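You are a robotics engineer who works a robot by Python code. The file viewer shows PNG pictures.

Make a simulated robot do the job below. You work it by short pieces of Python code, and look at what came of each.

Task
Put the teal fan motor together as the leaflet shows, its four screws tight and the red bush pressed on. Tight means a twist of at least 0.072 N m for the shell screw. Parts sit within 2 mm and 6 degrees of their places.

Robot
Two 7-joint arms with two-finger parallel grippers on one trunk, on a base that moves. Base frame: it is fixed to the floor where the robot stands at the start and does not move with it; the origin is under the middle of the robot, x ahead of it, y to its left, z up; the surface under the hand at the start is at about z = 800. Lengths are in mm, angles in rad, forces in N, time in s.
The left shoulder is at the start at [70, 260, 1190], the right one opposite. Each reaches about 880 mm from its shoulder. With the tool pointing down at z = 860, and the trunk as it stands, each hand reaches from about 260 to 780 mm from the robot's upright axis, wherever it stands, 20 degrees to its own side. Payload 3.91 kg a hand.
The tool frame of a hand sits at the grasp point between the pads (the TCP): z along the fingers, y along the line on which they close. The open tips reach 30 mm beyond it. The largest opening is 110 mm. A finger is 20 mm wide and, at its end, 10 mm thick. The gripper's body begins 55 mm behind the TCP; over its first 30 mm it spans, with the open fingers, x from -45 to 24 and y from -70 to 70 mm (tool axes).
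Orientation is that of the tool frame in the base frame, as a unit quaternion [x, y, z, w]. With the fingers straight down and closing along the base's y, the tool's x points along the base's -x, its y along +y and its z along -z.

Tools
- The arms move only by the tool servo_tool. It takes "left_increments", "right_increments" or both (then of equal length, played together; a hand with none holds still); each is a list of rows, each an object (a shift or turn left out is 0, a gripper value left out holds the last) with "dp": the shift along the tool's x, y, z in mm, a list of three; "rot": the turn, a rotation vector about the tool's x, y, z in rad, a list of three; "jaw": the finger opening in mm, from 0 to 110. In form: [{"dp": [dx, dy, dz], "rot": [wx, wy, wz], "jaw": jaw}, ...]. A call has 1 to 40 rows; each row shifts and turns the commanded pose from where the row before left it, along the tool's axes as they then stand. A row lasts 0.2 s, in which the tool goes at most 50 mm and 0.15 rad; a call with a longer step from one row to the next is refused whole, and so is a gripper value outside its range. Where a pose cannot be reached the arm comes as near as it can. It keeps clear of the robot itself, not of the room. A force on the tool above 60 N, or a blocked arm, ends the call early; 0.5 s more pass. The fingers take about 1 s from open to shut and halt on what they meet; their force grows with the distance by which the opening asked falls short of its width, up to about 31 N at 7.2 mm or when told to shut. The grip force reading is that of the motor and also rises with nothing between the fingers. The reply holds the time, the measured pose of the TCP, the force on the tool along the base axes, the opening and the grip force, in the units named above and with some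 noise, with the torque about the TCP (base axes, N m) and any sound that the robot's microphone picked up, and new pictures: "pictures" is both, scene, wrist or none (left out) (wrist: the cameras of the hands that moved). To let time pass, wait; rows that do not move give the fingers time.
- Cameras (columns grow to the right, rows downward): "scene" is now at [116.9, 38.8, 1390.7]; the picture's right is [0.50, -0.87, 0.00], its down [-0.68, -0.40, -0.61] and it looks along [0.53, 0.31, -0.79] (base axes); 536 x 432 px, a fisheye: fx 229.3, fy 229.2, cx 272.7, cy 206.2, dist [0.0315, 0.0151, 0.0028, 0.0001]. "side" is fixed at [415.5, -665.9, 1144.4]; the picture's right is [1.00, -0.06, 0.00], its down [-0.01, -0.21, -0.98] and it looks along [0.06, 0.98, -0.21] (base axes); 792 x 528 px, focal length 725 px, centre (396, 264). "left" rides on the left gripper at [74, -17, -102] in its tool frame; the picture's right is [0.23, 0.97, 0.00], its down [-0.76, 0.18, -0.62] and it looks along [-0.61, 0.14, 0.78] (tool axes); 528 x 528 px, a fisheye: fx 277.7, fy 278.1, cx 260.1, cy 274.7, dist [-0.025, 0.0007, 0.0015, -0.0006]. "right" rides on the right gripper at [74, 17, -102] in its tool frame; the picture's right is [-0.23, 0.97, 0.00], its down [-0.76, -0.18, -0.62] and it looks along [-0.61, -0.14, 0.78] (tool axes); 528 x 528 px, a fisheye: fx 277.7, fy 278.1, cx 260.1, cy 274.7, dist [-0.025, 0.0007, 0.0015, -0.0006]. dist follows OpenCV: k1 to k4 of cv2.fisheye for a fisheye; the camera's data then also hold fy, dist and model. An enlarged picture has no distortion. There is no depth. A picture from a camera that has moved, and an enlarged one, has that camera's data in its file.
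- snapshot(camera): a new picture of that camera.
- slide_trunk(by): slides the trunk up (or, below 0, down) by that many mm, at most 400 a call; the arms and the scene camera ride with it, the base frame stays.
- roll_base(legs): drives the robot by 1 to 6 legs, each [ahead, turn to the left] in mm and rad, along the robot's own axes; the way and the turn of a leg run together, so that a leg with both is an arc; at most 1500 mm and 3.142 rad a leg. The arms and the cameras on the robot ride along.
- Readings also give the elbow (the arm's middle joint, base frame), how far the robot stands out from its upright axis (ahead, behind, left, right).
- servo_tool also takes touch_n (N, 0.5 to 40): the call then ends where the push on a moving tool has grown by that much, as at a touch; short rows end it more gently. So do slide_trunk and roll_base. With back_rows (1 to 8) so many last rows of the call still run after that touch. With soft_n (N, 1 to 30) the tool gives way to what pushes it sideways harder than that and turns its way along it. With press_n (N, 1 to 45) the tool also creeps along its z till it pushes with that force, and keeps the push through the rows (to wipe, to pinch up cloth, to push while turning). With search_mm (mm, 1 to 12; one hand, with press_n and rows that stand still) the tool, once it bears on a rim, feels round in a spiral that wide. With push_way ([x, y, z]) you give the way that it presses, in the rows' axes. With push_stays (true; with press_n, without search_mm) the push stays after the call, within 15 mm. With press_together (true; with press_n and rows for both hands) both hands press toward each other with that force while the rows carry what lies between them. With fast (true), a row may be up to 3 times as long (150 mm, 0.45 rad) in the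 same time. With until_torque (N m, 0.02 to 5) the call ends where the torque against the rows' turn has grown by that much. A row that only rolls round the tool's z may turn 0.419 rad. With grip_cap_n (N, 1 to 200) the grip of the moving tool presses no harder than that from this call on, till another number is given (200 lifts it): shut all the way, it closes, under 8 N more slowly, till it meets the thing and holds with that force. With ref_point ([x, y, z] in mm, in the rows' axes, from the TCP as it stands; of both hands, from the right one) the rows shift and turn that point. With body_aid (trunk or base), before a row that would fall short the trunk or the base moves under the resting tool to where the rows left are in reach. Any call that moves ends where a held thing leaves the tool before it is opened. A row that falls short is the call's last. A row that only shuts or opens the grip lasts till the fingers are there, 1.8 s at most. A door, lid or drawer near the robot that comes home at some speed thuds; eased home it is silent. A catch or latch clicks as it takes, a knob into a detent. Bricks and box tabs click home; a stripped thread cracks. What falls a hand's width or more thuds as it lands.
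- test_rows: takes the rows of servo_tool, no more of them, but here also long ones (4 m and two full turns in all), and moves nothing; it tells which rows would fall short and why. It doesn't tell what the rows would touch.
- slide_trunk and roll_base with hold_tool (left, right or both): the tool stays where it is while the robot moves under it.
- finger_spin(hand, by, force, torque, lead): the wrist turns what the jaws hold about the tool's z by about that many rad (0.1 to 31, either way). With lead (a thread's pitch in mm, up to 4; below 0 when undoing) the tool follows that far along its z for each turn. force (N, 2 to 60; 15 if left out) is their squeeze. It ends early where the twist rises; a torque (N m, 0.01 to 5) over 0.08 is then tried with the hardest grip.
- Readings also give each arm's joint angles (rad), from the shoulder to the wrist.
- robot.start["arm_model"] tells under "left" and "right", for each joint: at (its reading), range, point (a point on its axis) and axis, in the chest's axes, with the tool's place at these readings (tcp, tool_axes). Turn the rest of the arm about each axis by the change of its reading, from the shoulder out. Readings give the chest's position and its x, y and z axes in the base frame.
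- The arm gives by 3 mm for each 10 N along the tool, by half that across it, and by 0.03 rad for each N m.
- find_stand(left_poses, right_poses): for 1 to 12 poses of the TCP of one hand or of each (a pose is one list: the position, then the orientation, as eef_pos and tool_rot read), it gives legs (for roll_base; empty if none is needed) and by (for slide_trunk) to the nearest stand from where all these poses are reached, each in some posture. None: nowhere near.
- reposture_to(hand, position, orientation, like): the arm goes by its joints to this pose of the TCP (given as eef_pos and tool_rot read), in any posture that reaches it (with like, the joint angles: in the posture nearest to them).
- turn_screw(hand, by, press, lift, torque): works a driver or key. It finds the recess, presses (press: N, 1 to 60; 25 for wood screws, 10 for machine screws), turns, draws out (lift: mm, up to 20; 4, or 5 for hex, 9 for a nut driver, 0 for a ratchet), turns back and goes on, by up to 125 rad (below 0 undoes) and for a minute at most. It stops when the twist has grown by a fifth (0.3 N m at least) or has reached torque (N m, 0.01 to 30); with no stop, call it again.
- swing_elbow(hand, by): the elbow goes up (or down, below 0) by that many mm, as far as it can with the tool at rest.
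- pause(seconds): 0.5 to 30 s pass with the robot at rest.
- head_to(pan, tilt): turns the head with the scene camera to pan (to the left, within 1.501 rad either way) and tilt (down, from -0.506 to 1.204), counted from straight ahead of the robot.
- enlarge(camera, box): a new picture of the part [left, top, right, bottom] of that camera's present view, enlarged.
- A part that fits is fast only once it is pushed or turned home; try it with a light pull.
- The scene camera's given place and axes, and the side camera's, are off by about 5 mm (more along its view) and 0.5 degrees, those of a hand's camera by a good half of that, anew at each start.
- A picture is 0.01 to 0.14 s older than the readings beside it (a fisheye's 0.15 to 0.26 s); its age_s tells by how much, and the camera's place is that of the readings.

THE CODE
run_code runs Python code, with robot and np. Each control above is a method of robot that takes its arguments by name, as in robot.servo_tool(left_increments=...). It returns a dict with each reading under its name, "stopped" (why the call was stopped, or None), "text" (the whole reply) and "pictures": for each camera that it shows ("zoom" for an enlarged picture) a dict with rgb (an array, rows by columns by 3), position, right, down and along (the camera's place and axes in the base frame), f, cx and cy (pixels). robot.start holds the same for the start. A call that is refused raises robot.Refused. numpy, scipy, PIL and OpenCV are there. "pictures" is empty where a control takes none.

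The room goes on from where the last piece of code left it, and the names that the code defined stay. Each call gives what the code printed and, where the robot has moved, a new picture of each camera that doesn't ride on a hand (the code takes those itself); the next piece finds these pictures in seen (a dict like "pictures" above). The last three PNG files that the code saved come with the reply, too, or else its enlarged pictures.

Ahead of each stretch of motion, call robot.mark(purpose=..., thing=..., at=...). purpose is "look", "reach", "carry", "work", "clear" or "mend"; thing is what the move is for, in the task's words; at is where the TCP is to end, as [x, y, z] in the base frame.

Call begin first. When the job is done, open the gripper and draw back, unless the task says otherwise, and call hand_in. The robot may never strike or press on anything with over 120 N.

Request:
begin()

```text
The code runs in /workdir/runs/start0.
time_s: 0.0
left_eef_pos: [413.6, 471.8, 1122.4]
left_tool_rot: [0.0, 1.0, -0.001, 0.0]
left_force: [0.6, -0.5, -0.6]
left_moment: [0.01, 0.04, 0.03]
left_opening: 109.9
left_grasp_force: 0.1
left_joint angles: [-0.274, 2.368, 0.22, 1.984, -1.077, 0.623, 2.351]
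left_elbow: [173.8, 522.9, 1444.5]
right_eef_pos: [317.0, 4.2, 1188.4]
right_tool_rot: [0.001, 1.0, 0.001, -0.001]
right_force: [0.1, -0.5, 0.4]
right_moment: [0.01, 0.0, -0.03]
right_opening: 110.1
right_grasp_force: 0.0
right_joint angles: [2.276, 0.035, -1.349, 2.019, -1.421, 0.728, -2.587]
right_elbow: [353.7, -243.9, 1441.8]
trunk travel left (down, up): [-700.0, 240.0]
robot x, y, heading: [1.6, -2.4, -0.001]
stands out: [468.0, 284.0, 602.0, 323.0]
chest position: [0.0, 0.4, 1191.1]
chest axes: [[1.0, 0.0, -0.0001], [0.0, 1.0, -0.0002], [0.0001, 0.0002, 1.0]]
head pan, tilt: [0.524, 0.911]
at 0 s; pictures: scene, side
```

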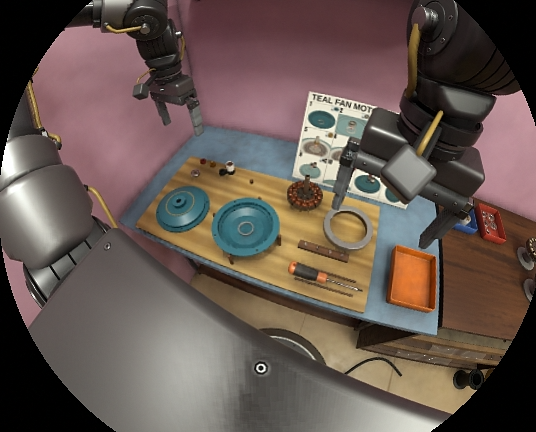

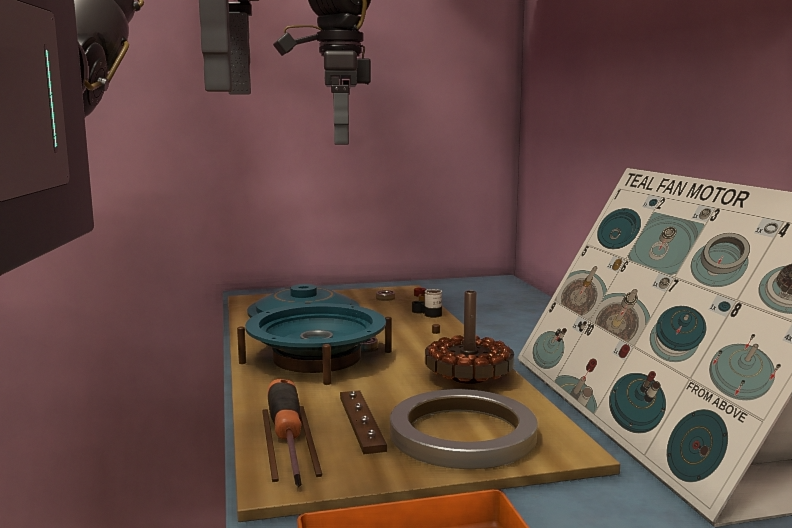

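```python
from PIL import Image
import json
print(robot.start.keys())
print(robot.start['arm_model'])
def save(p,name,scale=1):
    im=Image.fromarray(p['rgb'])
    if scale!=1: im=im.resize((int(im.width*scale),int(im.height*scale)),Image.LANCZOS)
    im.save(name)
L0=robot.snapshot(camera='left')['pictures']['left']
R0=robot.snapshot(camera='right')['pictures']['right']
print({k:v for k,v in L0.items() if k!='rgb'})
save(L0,'L0.png',2);save(R0,'R0.png',2)
z=robot.enlarge(camera='side',box=[510,160,792,528])['pictures']['zoom']
print(z['rgb'].shape,{k:v for k,v in z.items() if k!='rgb'})
save(z,'z.png')
```

```text
dict_keys(['stopped', 'text', 'time_s', 'left_eef_pos', 'left_tool_rot', 'left_force', 'left_moment', 'left_opening', 'left_grasp_force', 'left_joint angles', 'left_elbow', 'right_eef_pos', 'right_tool_rot', 'right_force', 'right_moment', 'right_opening', 'right_grasp_force', 'right_joint angles', 'right_elbow', 'trunk travel left (down, up)', 'robot x, y, heading', 'stands out', 'chest position', 'chest axes', 'head pan, tilt', 'pictures', 'arm_model'])
{'left': {'at': [-0.27349, 2.36876, 0.21921, 1.98426, -1.07704, 0.62343, 2.35148], 'range': [[-1.15192, 2.96706], [-0.40143, 2.56563], [-2.56563, 2.56563], [0.03491, 2.51327], [-1.46608, 1.46608], [-2.00713, 2.00713], [-3.00197, 3.00197]], 'point': [[69.8, 187.5, 0.1], [69.8, 259.9, 0.1], [91.8, 339.1, 78.4], [173.4, 519.2, 257.4], [381.5, 438.9, 186.3], [413.4, 471.1, 123.3], [413.4, 471.1, 68.3]], 'axis': [[0.0, -1.0, -0.0002], [0.9628, 0.0001, -0.27], [-0.1933, -0.698, -0.6895], [0.0253, 0.6989, -0.7147], [-0.5711, -0.5767, -0.5842], [-0.7105, 0.7037, -0.0001], [-0.0003, -0.0002, 1.0]], 'slides': [False, False, False, False, False, False, False], 'tcp': [413.5, 471.1, -66.7], 'tool_axes': [[-1.0, 0.0, -0.0003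], [0.0, 1.0, 0.0002], [0.0003, 0.0002, -1.0]]}, 'right': {'at': [2.27661, 0.03421, -1.34966, 2.01987, -1.42052, 0.72833, -2.58623], 'range': [[-1.15192, 2.96706], [-0.40143, 2.56563], [-2.56563, 2.56563], [0.03491, 2.51327], [-1.46608, 1.46608], [-2.00713, 2.00713], [-3.00197, 3.00197]], 'point': [[69.8, -188.0, 0.0], [69.8, -260.4, 0.0], [156.2, -264.3, 73.6], [354.0, -243.1, 251.2], [272.6, -23.7, 246.0], [316.5, 3.5, 188.1], [316.5, 3.5, 133.1]], 'axis': [[0.0, -1.0, -0.0002], [0.6487, 0.0002, -0.761], [0.7606, -0.0343, 0.6483], [-0.6386, -0.2194, 0.7376], [0.6344, 0.3925, 0.666], [-0.5263, 0.8503, 0.0003], [0.0002, 0.0004, -1.0]], 'slides': [False, False, False, False, False, False, False], 'tcp': [316.5, 3.6, -1.9], 'tool_axes': [[-1.0, 0.001, -0.0002], [0.001, 1.0, 0.0004], [0.0002, 0.0004, -1.0]]}}
{'position': array([ 341. ,  453.5, 1225.2]), 'right': array([-0.227 ,  0.9739, -0.0012]), 'down': array([0.7614, 0.1782, 0.6233]), 'along': array([ 0.6072,  0.1406, -0.782 ]), 'f': 277.7, 'cx': 260.1, 'cy': 274.7, 'fy': 278.1, 'dist': array([-0.025 ,  0.0007,  0.0015, -0.0006]), 'model': 'fisheye', 'age_s': 0.21}
(528, 792, 3) {'position': array([ 415.5, -665.9, 1144.4]), 'right': array([ 0.998 , -0.0634,  0.    ]), 'down': array([-0.0132, -0.207 , -0.9782]), 'along': array([ 0.062 ,  0.9763, -0.2075]), 'f': 1040.7, 'cx': 223.8, 'cy': 149.2, 'age_s': 0.078}
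at 0 s; pictures: L0.png, R0.png, z.png
```

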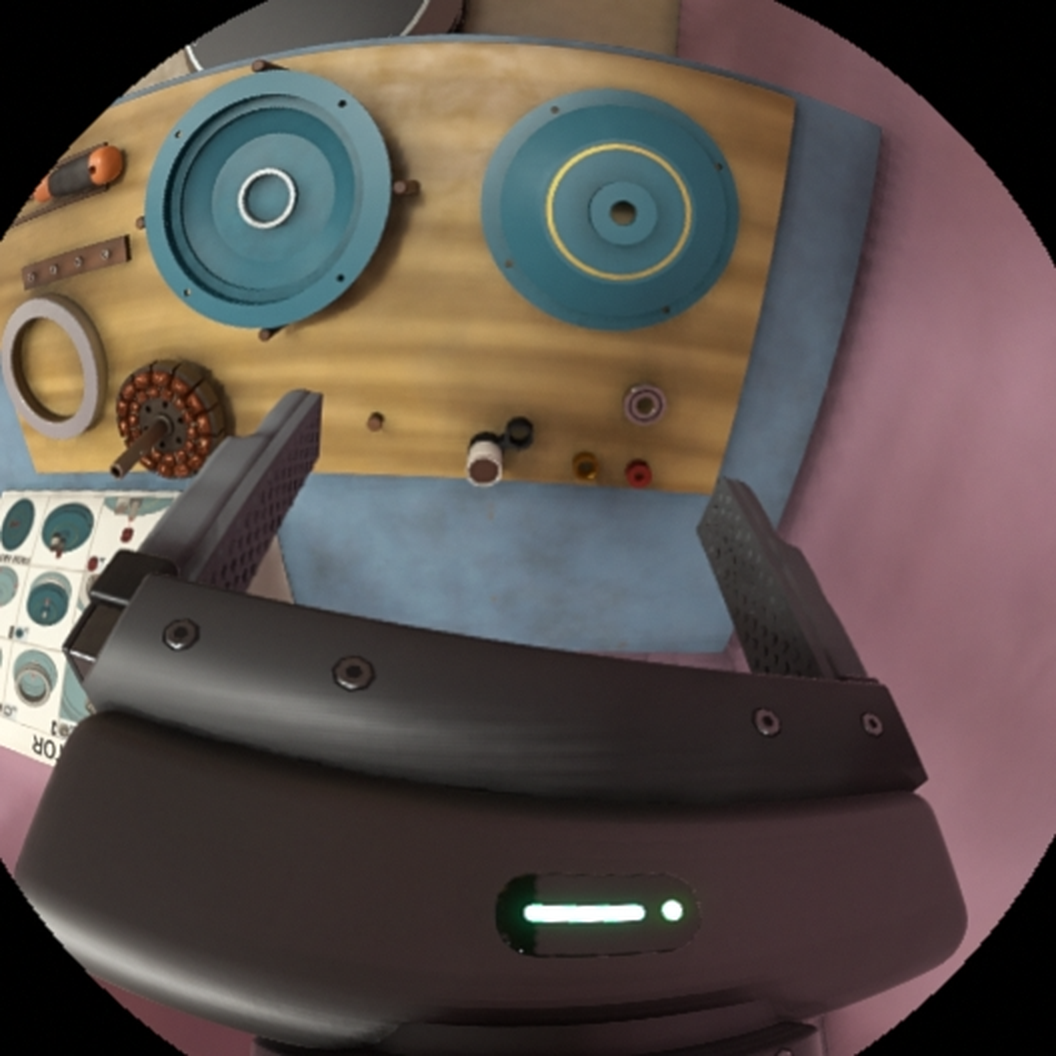

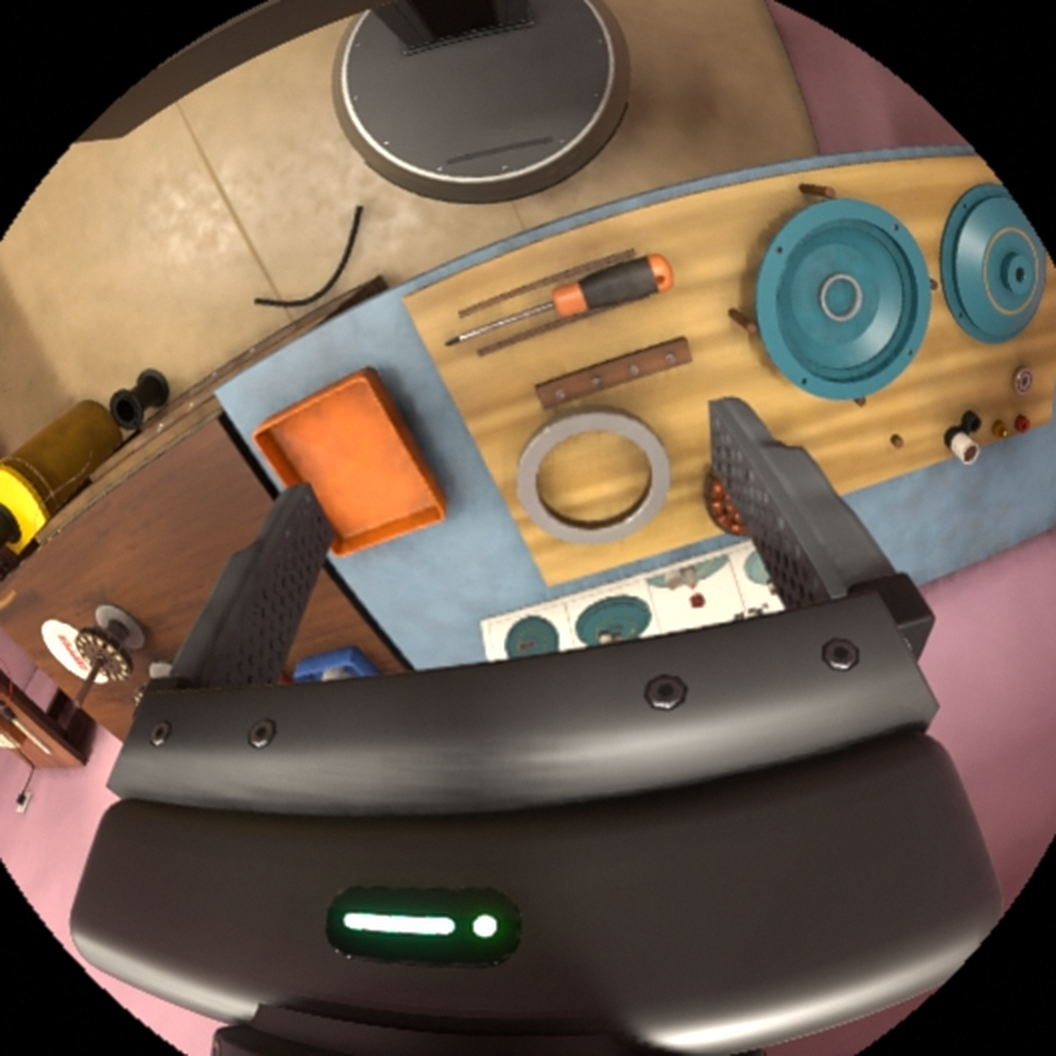

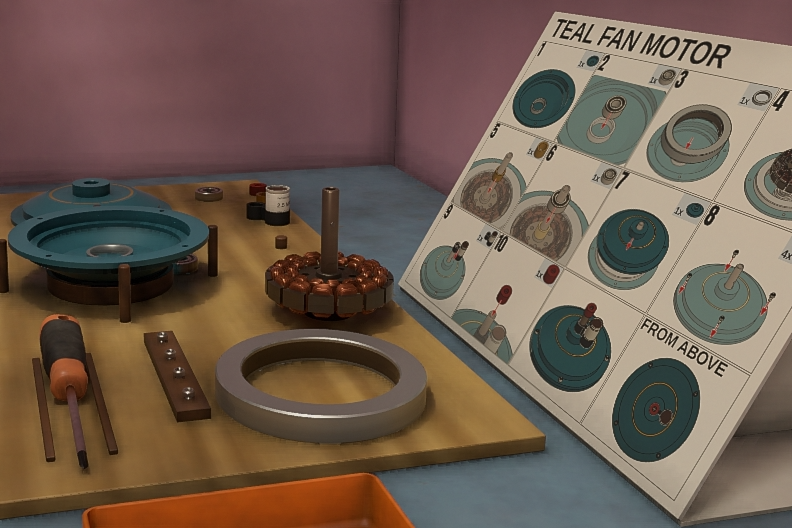

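```python
def zoom(cam,box,name=None,scale=1):
    z=robot.enlarge(camera=cam,box=box)['pictures']['zoom']
    if name: save(z,name,scale)
    return z
zoom('side',[580,185,730,285],'a.png',1.5)
zoom('side',[680,200,792,320],'b.png',1.5)
zoom('side',[540,250,690,350],'c.png',1.5)
```

```text
at 0 s; pictures: a.png, b.png, c.png
```

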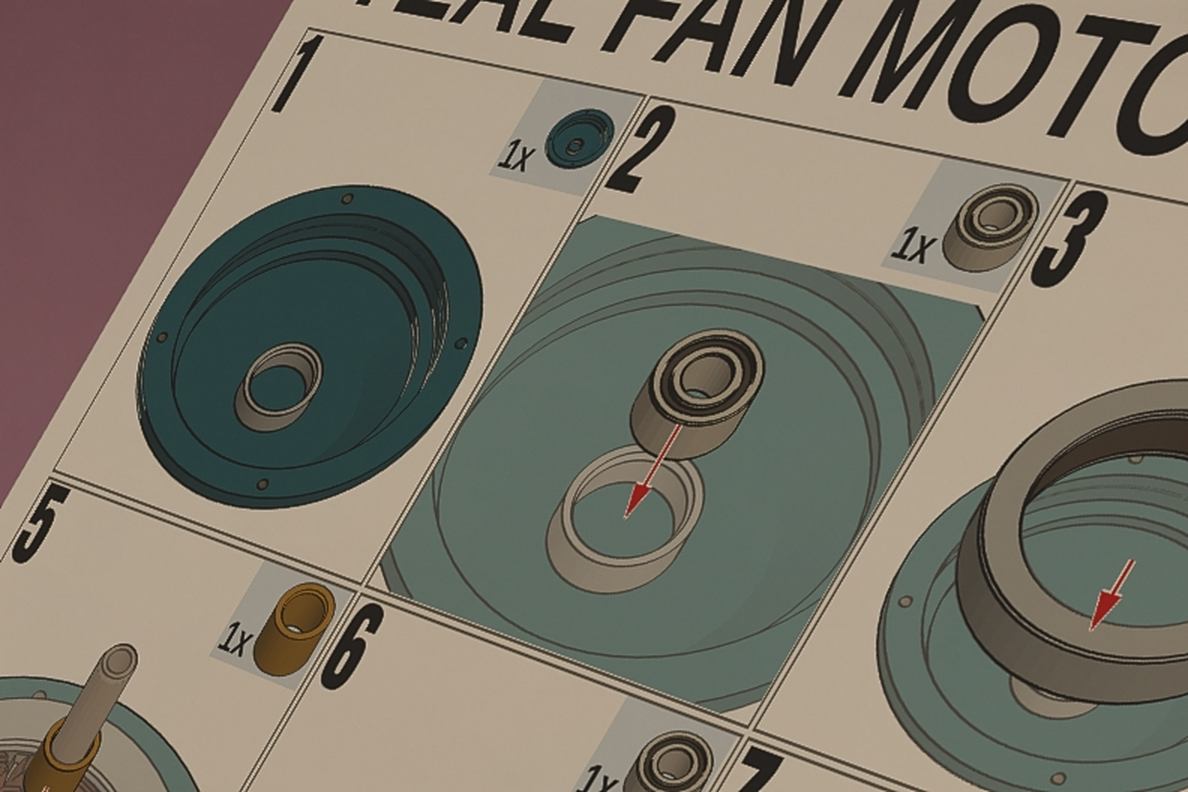

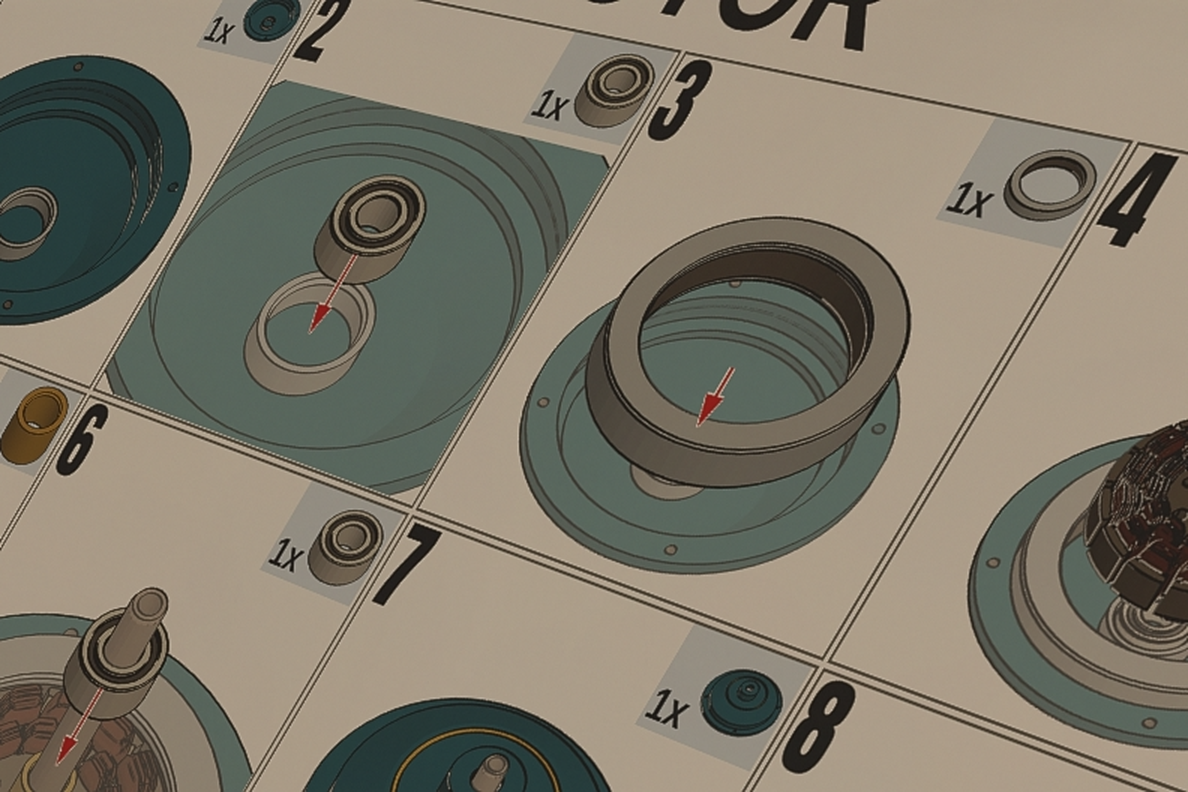

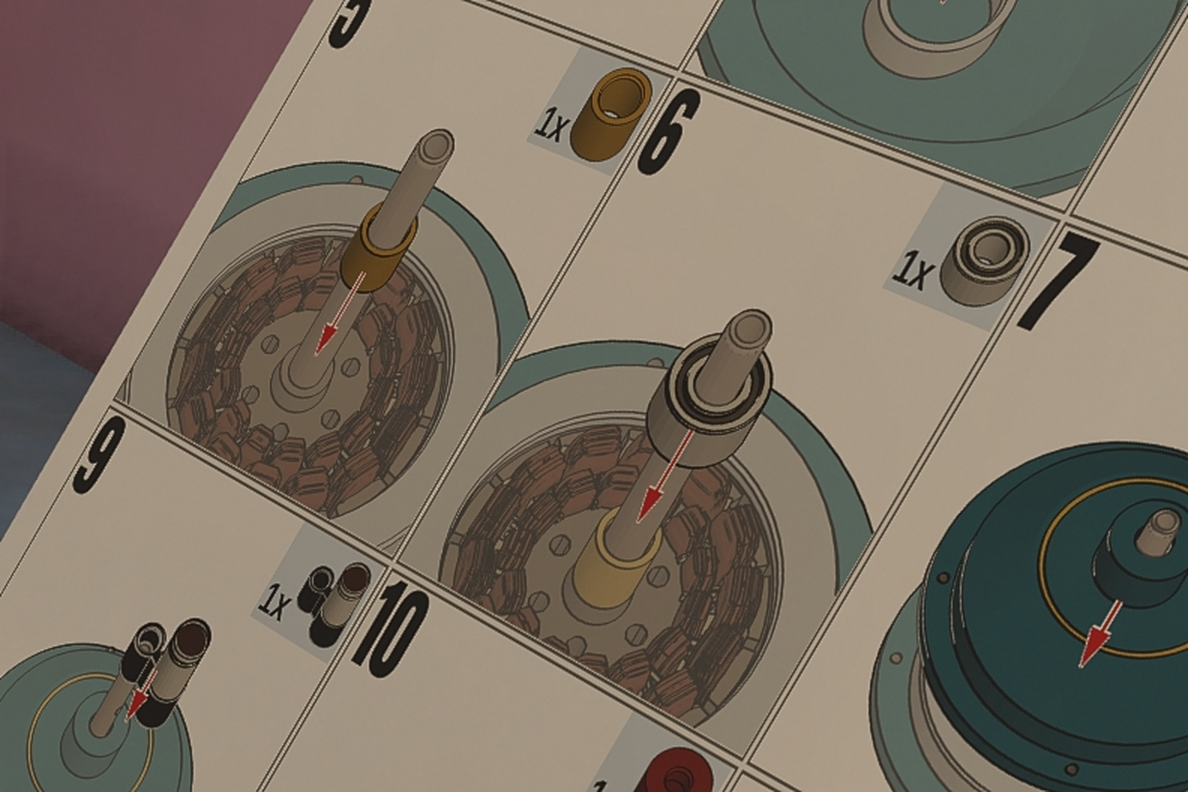

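```python
zoom('side',[515,310,665,420],'a.png',1.5)
zoom('side',[640,290,792,410],'b.png',1.5)
zoom('side',[590,360,780,490],'c.png',1.5)
```

```text
at 0 s; pictures: a.png, b.png, c.png
```

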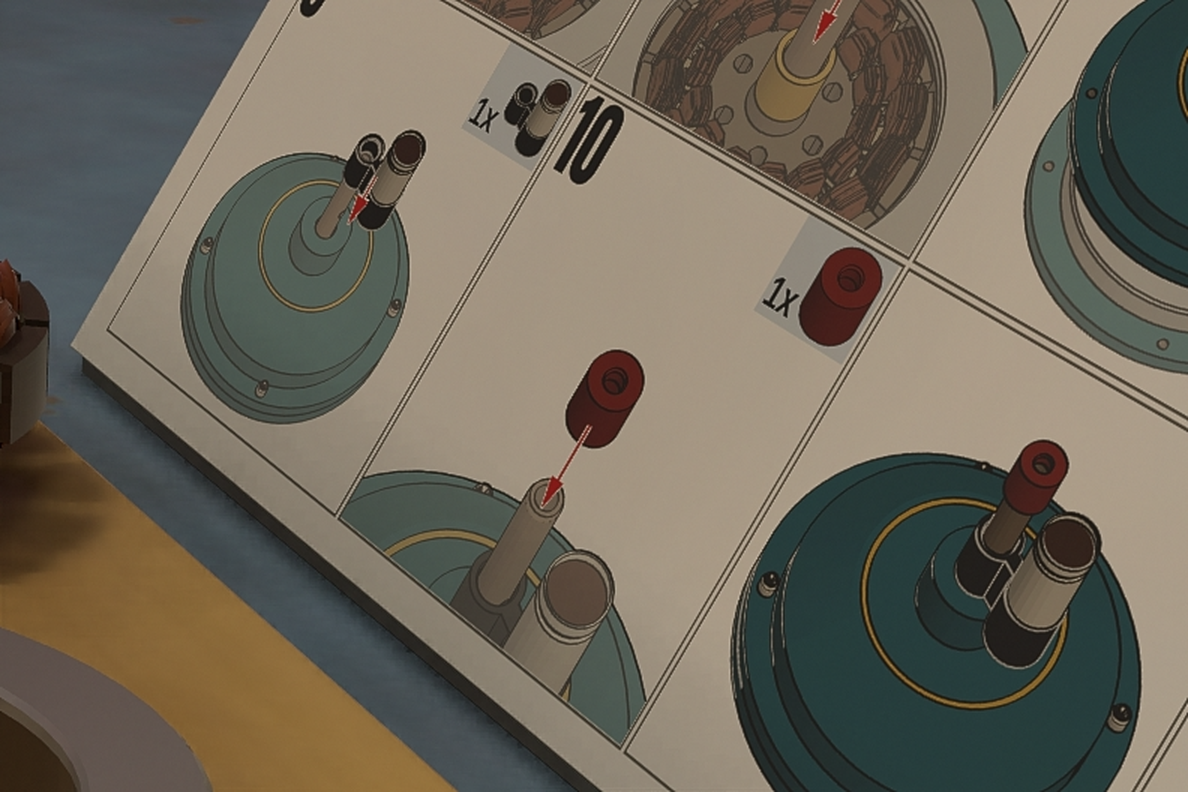

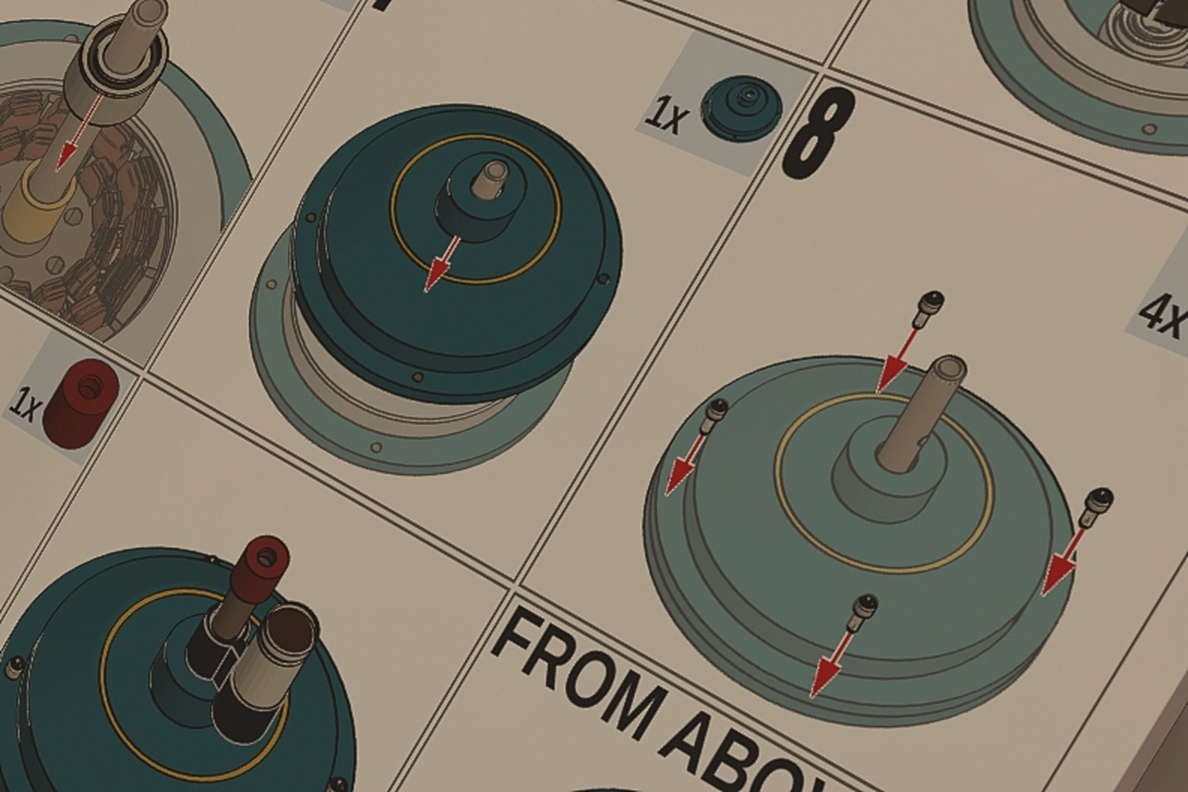

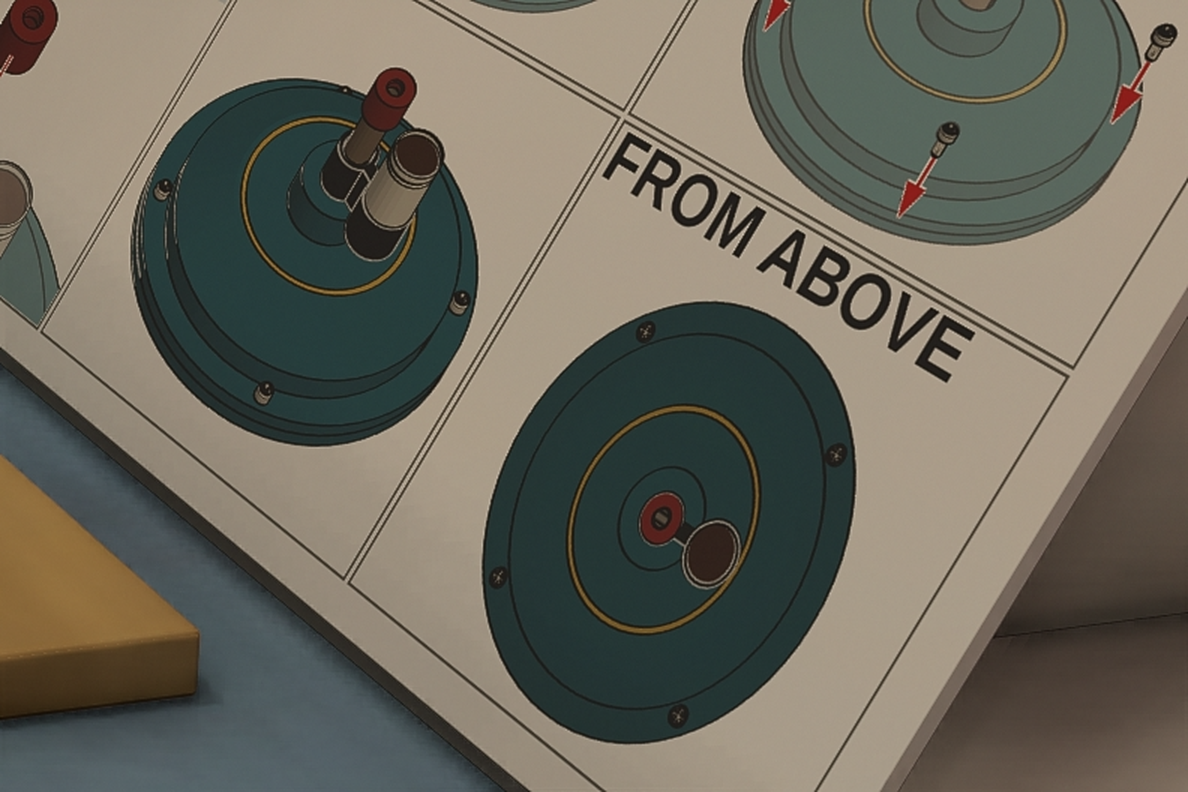

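```python
zoom('side',[230,270,410,390],'a.png',1.5)
zoom('side',[360,270,540,390],'b.png',1.5)
zoom('side',[240,360,450,500],'c.png',1.5)
```

```text
at 0 s; pictures: a.png, b.png, c.png
```

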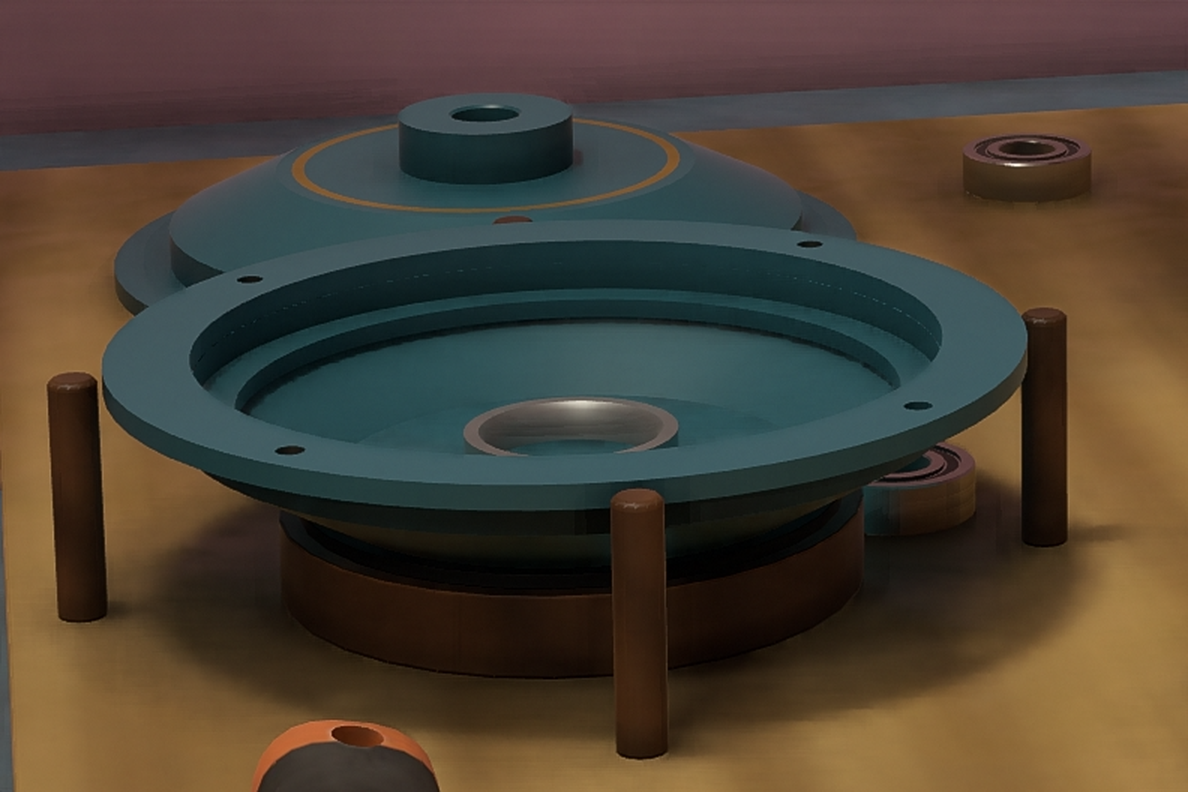

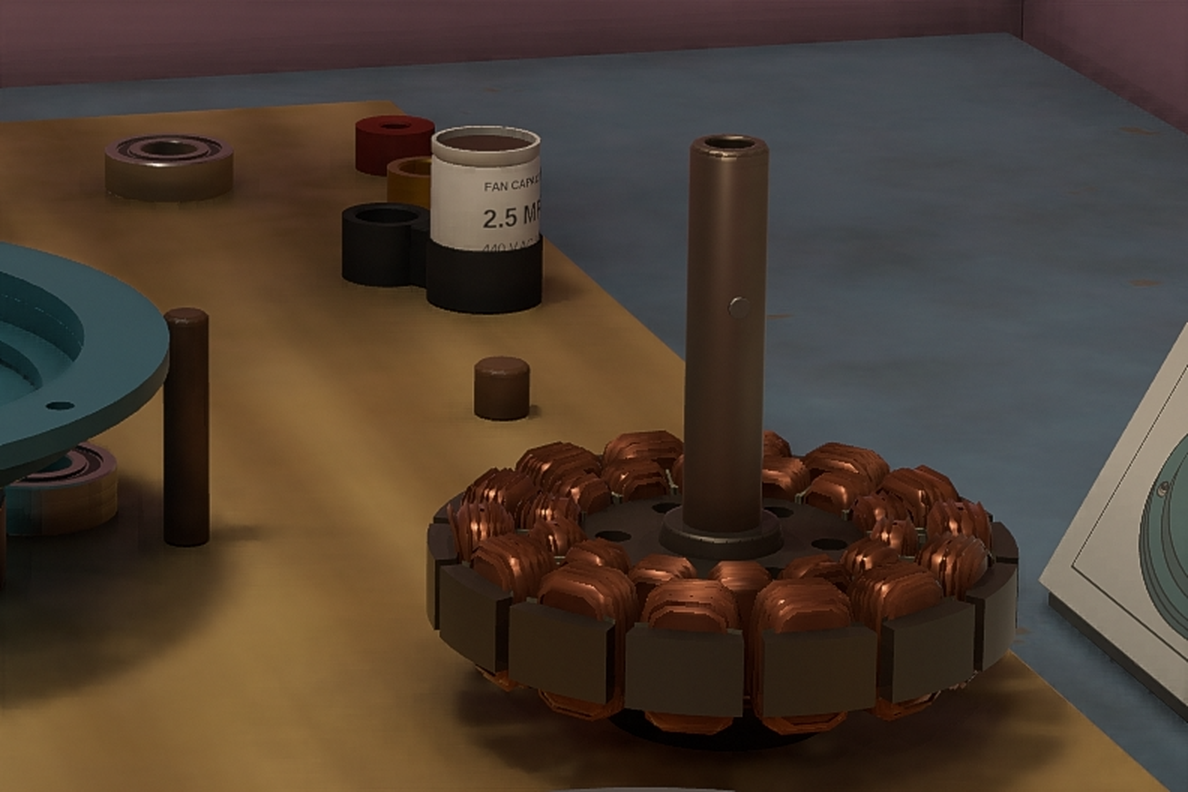

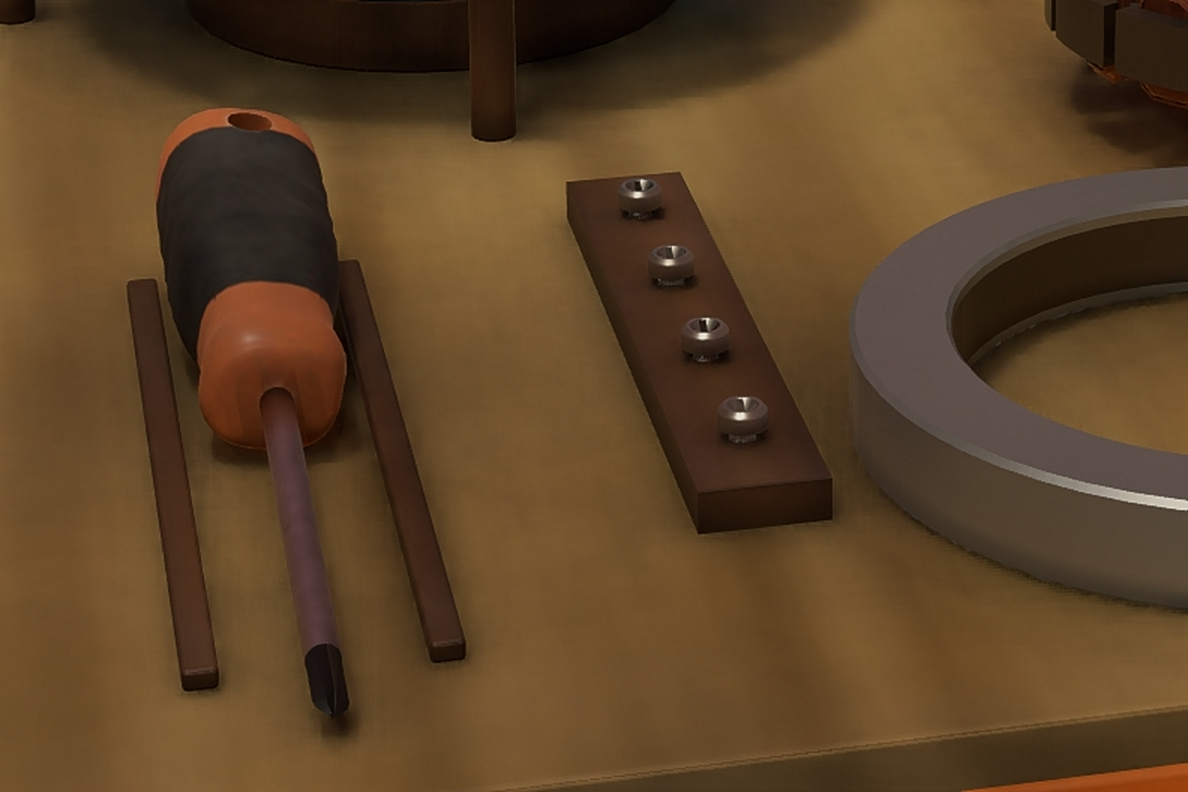

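```python
zoom('scene',[150,150,290,270],'a.png',2)
zoom('scene',[270,160,400,310],'b.png',2)
zoom('left',[220,180,350,260],'c.png',2)
```

```text
at 0 s; pictures: a.png, b.png, c.png
```

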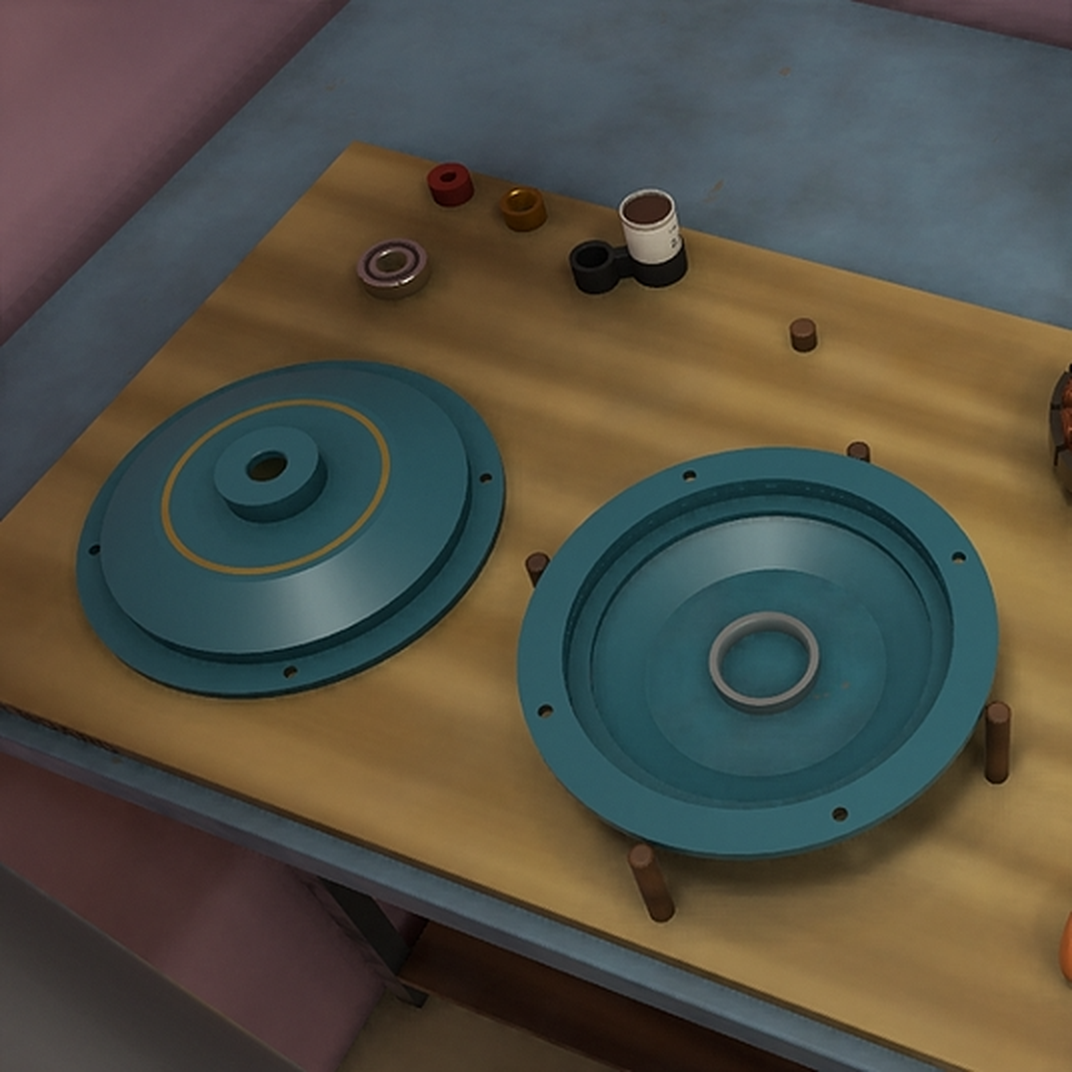

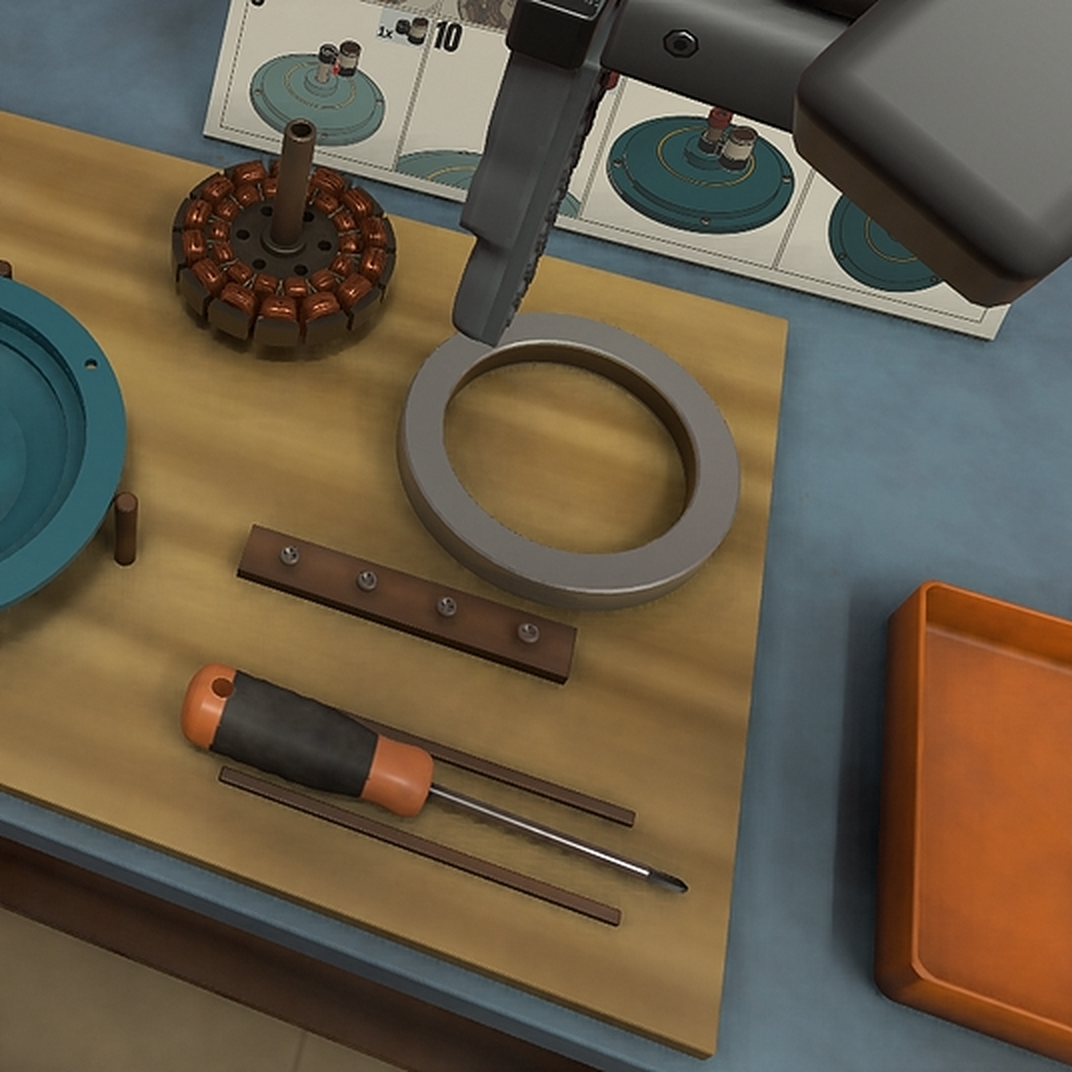

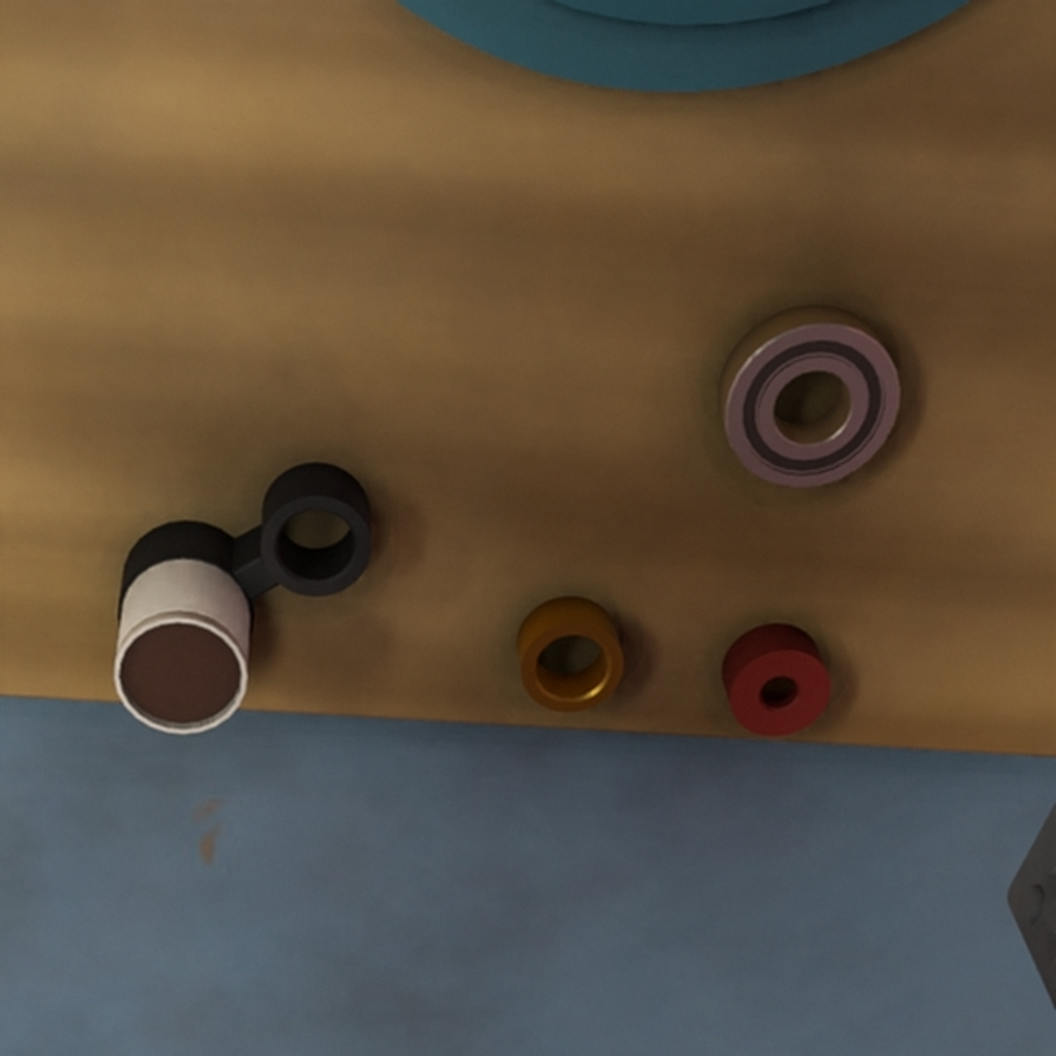

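```python
zoom('side',[340,315,410,365],'a.png',1.5)
zoom('left',[70,20,220,190],'b.png',2)
zoom('right',[360,80,490,220],'c.png',2)
```

```text
at 0 s; pictures: a.png, b.png, c.png
```

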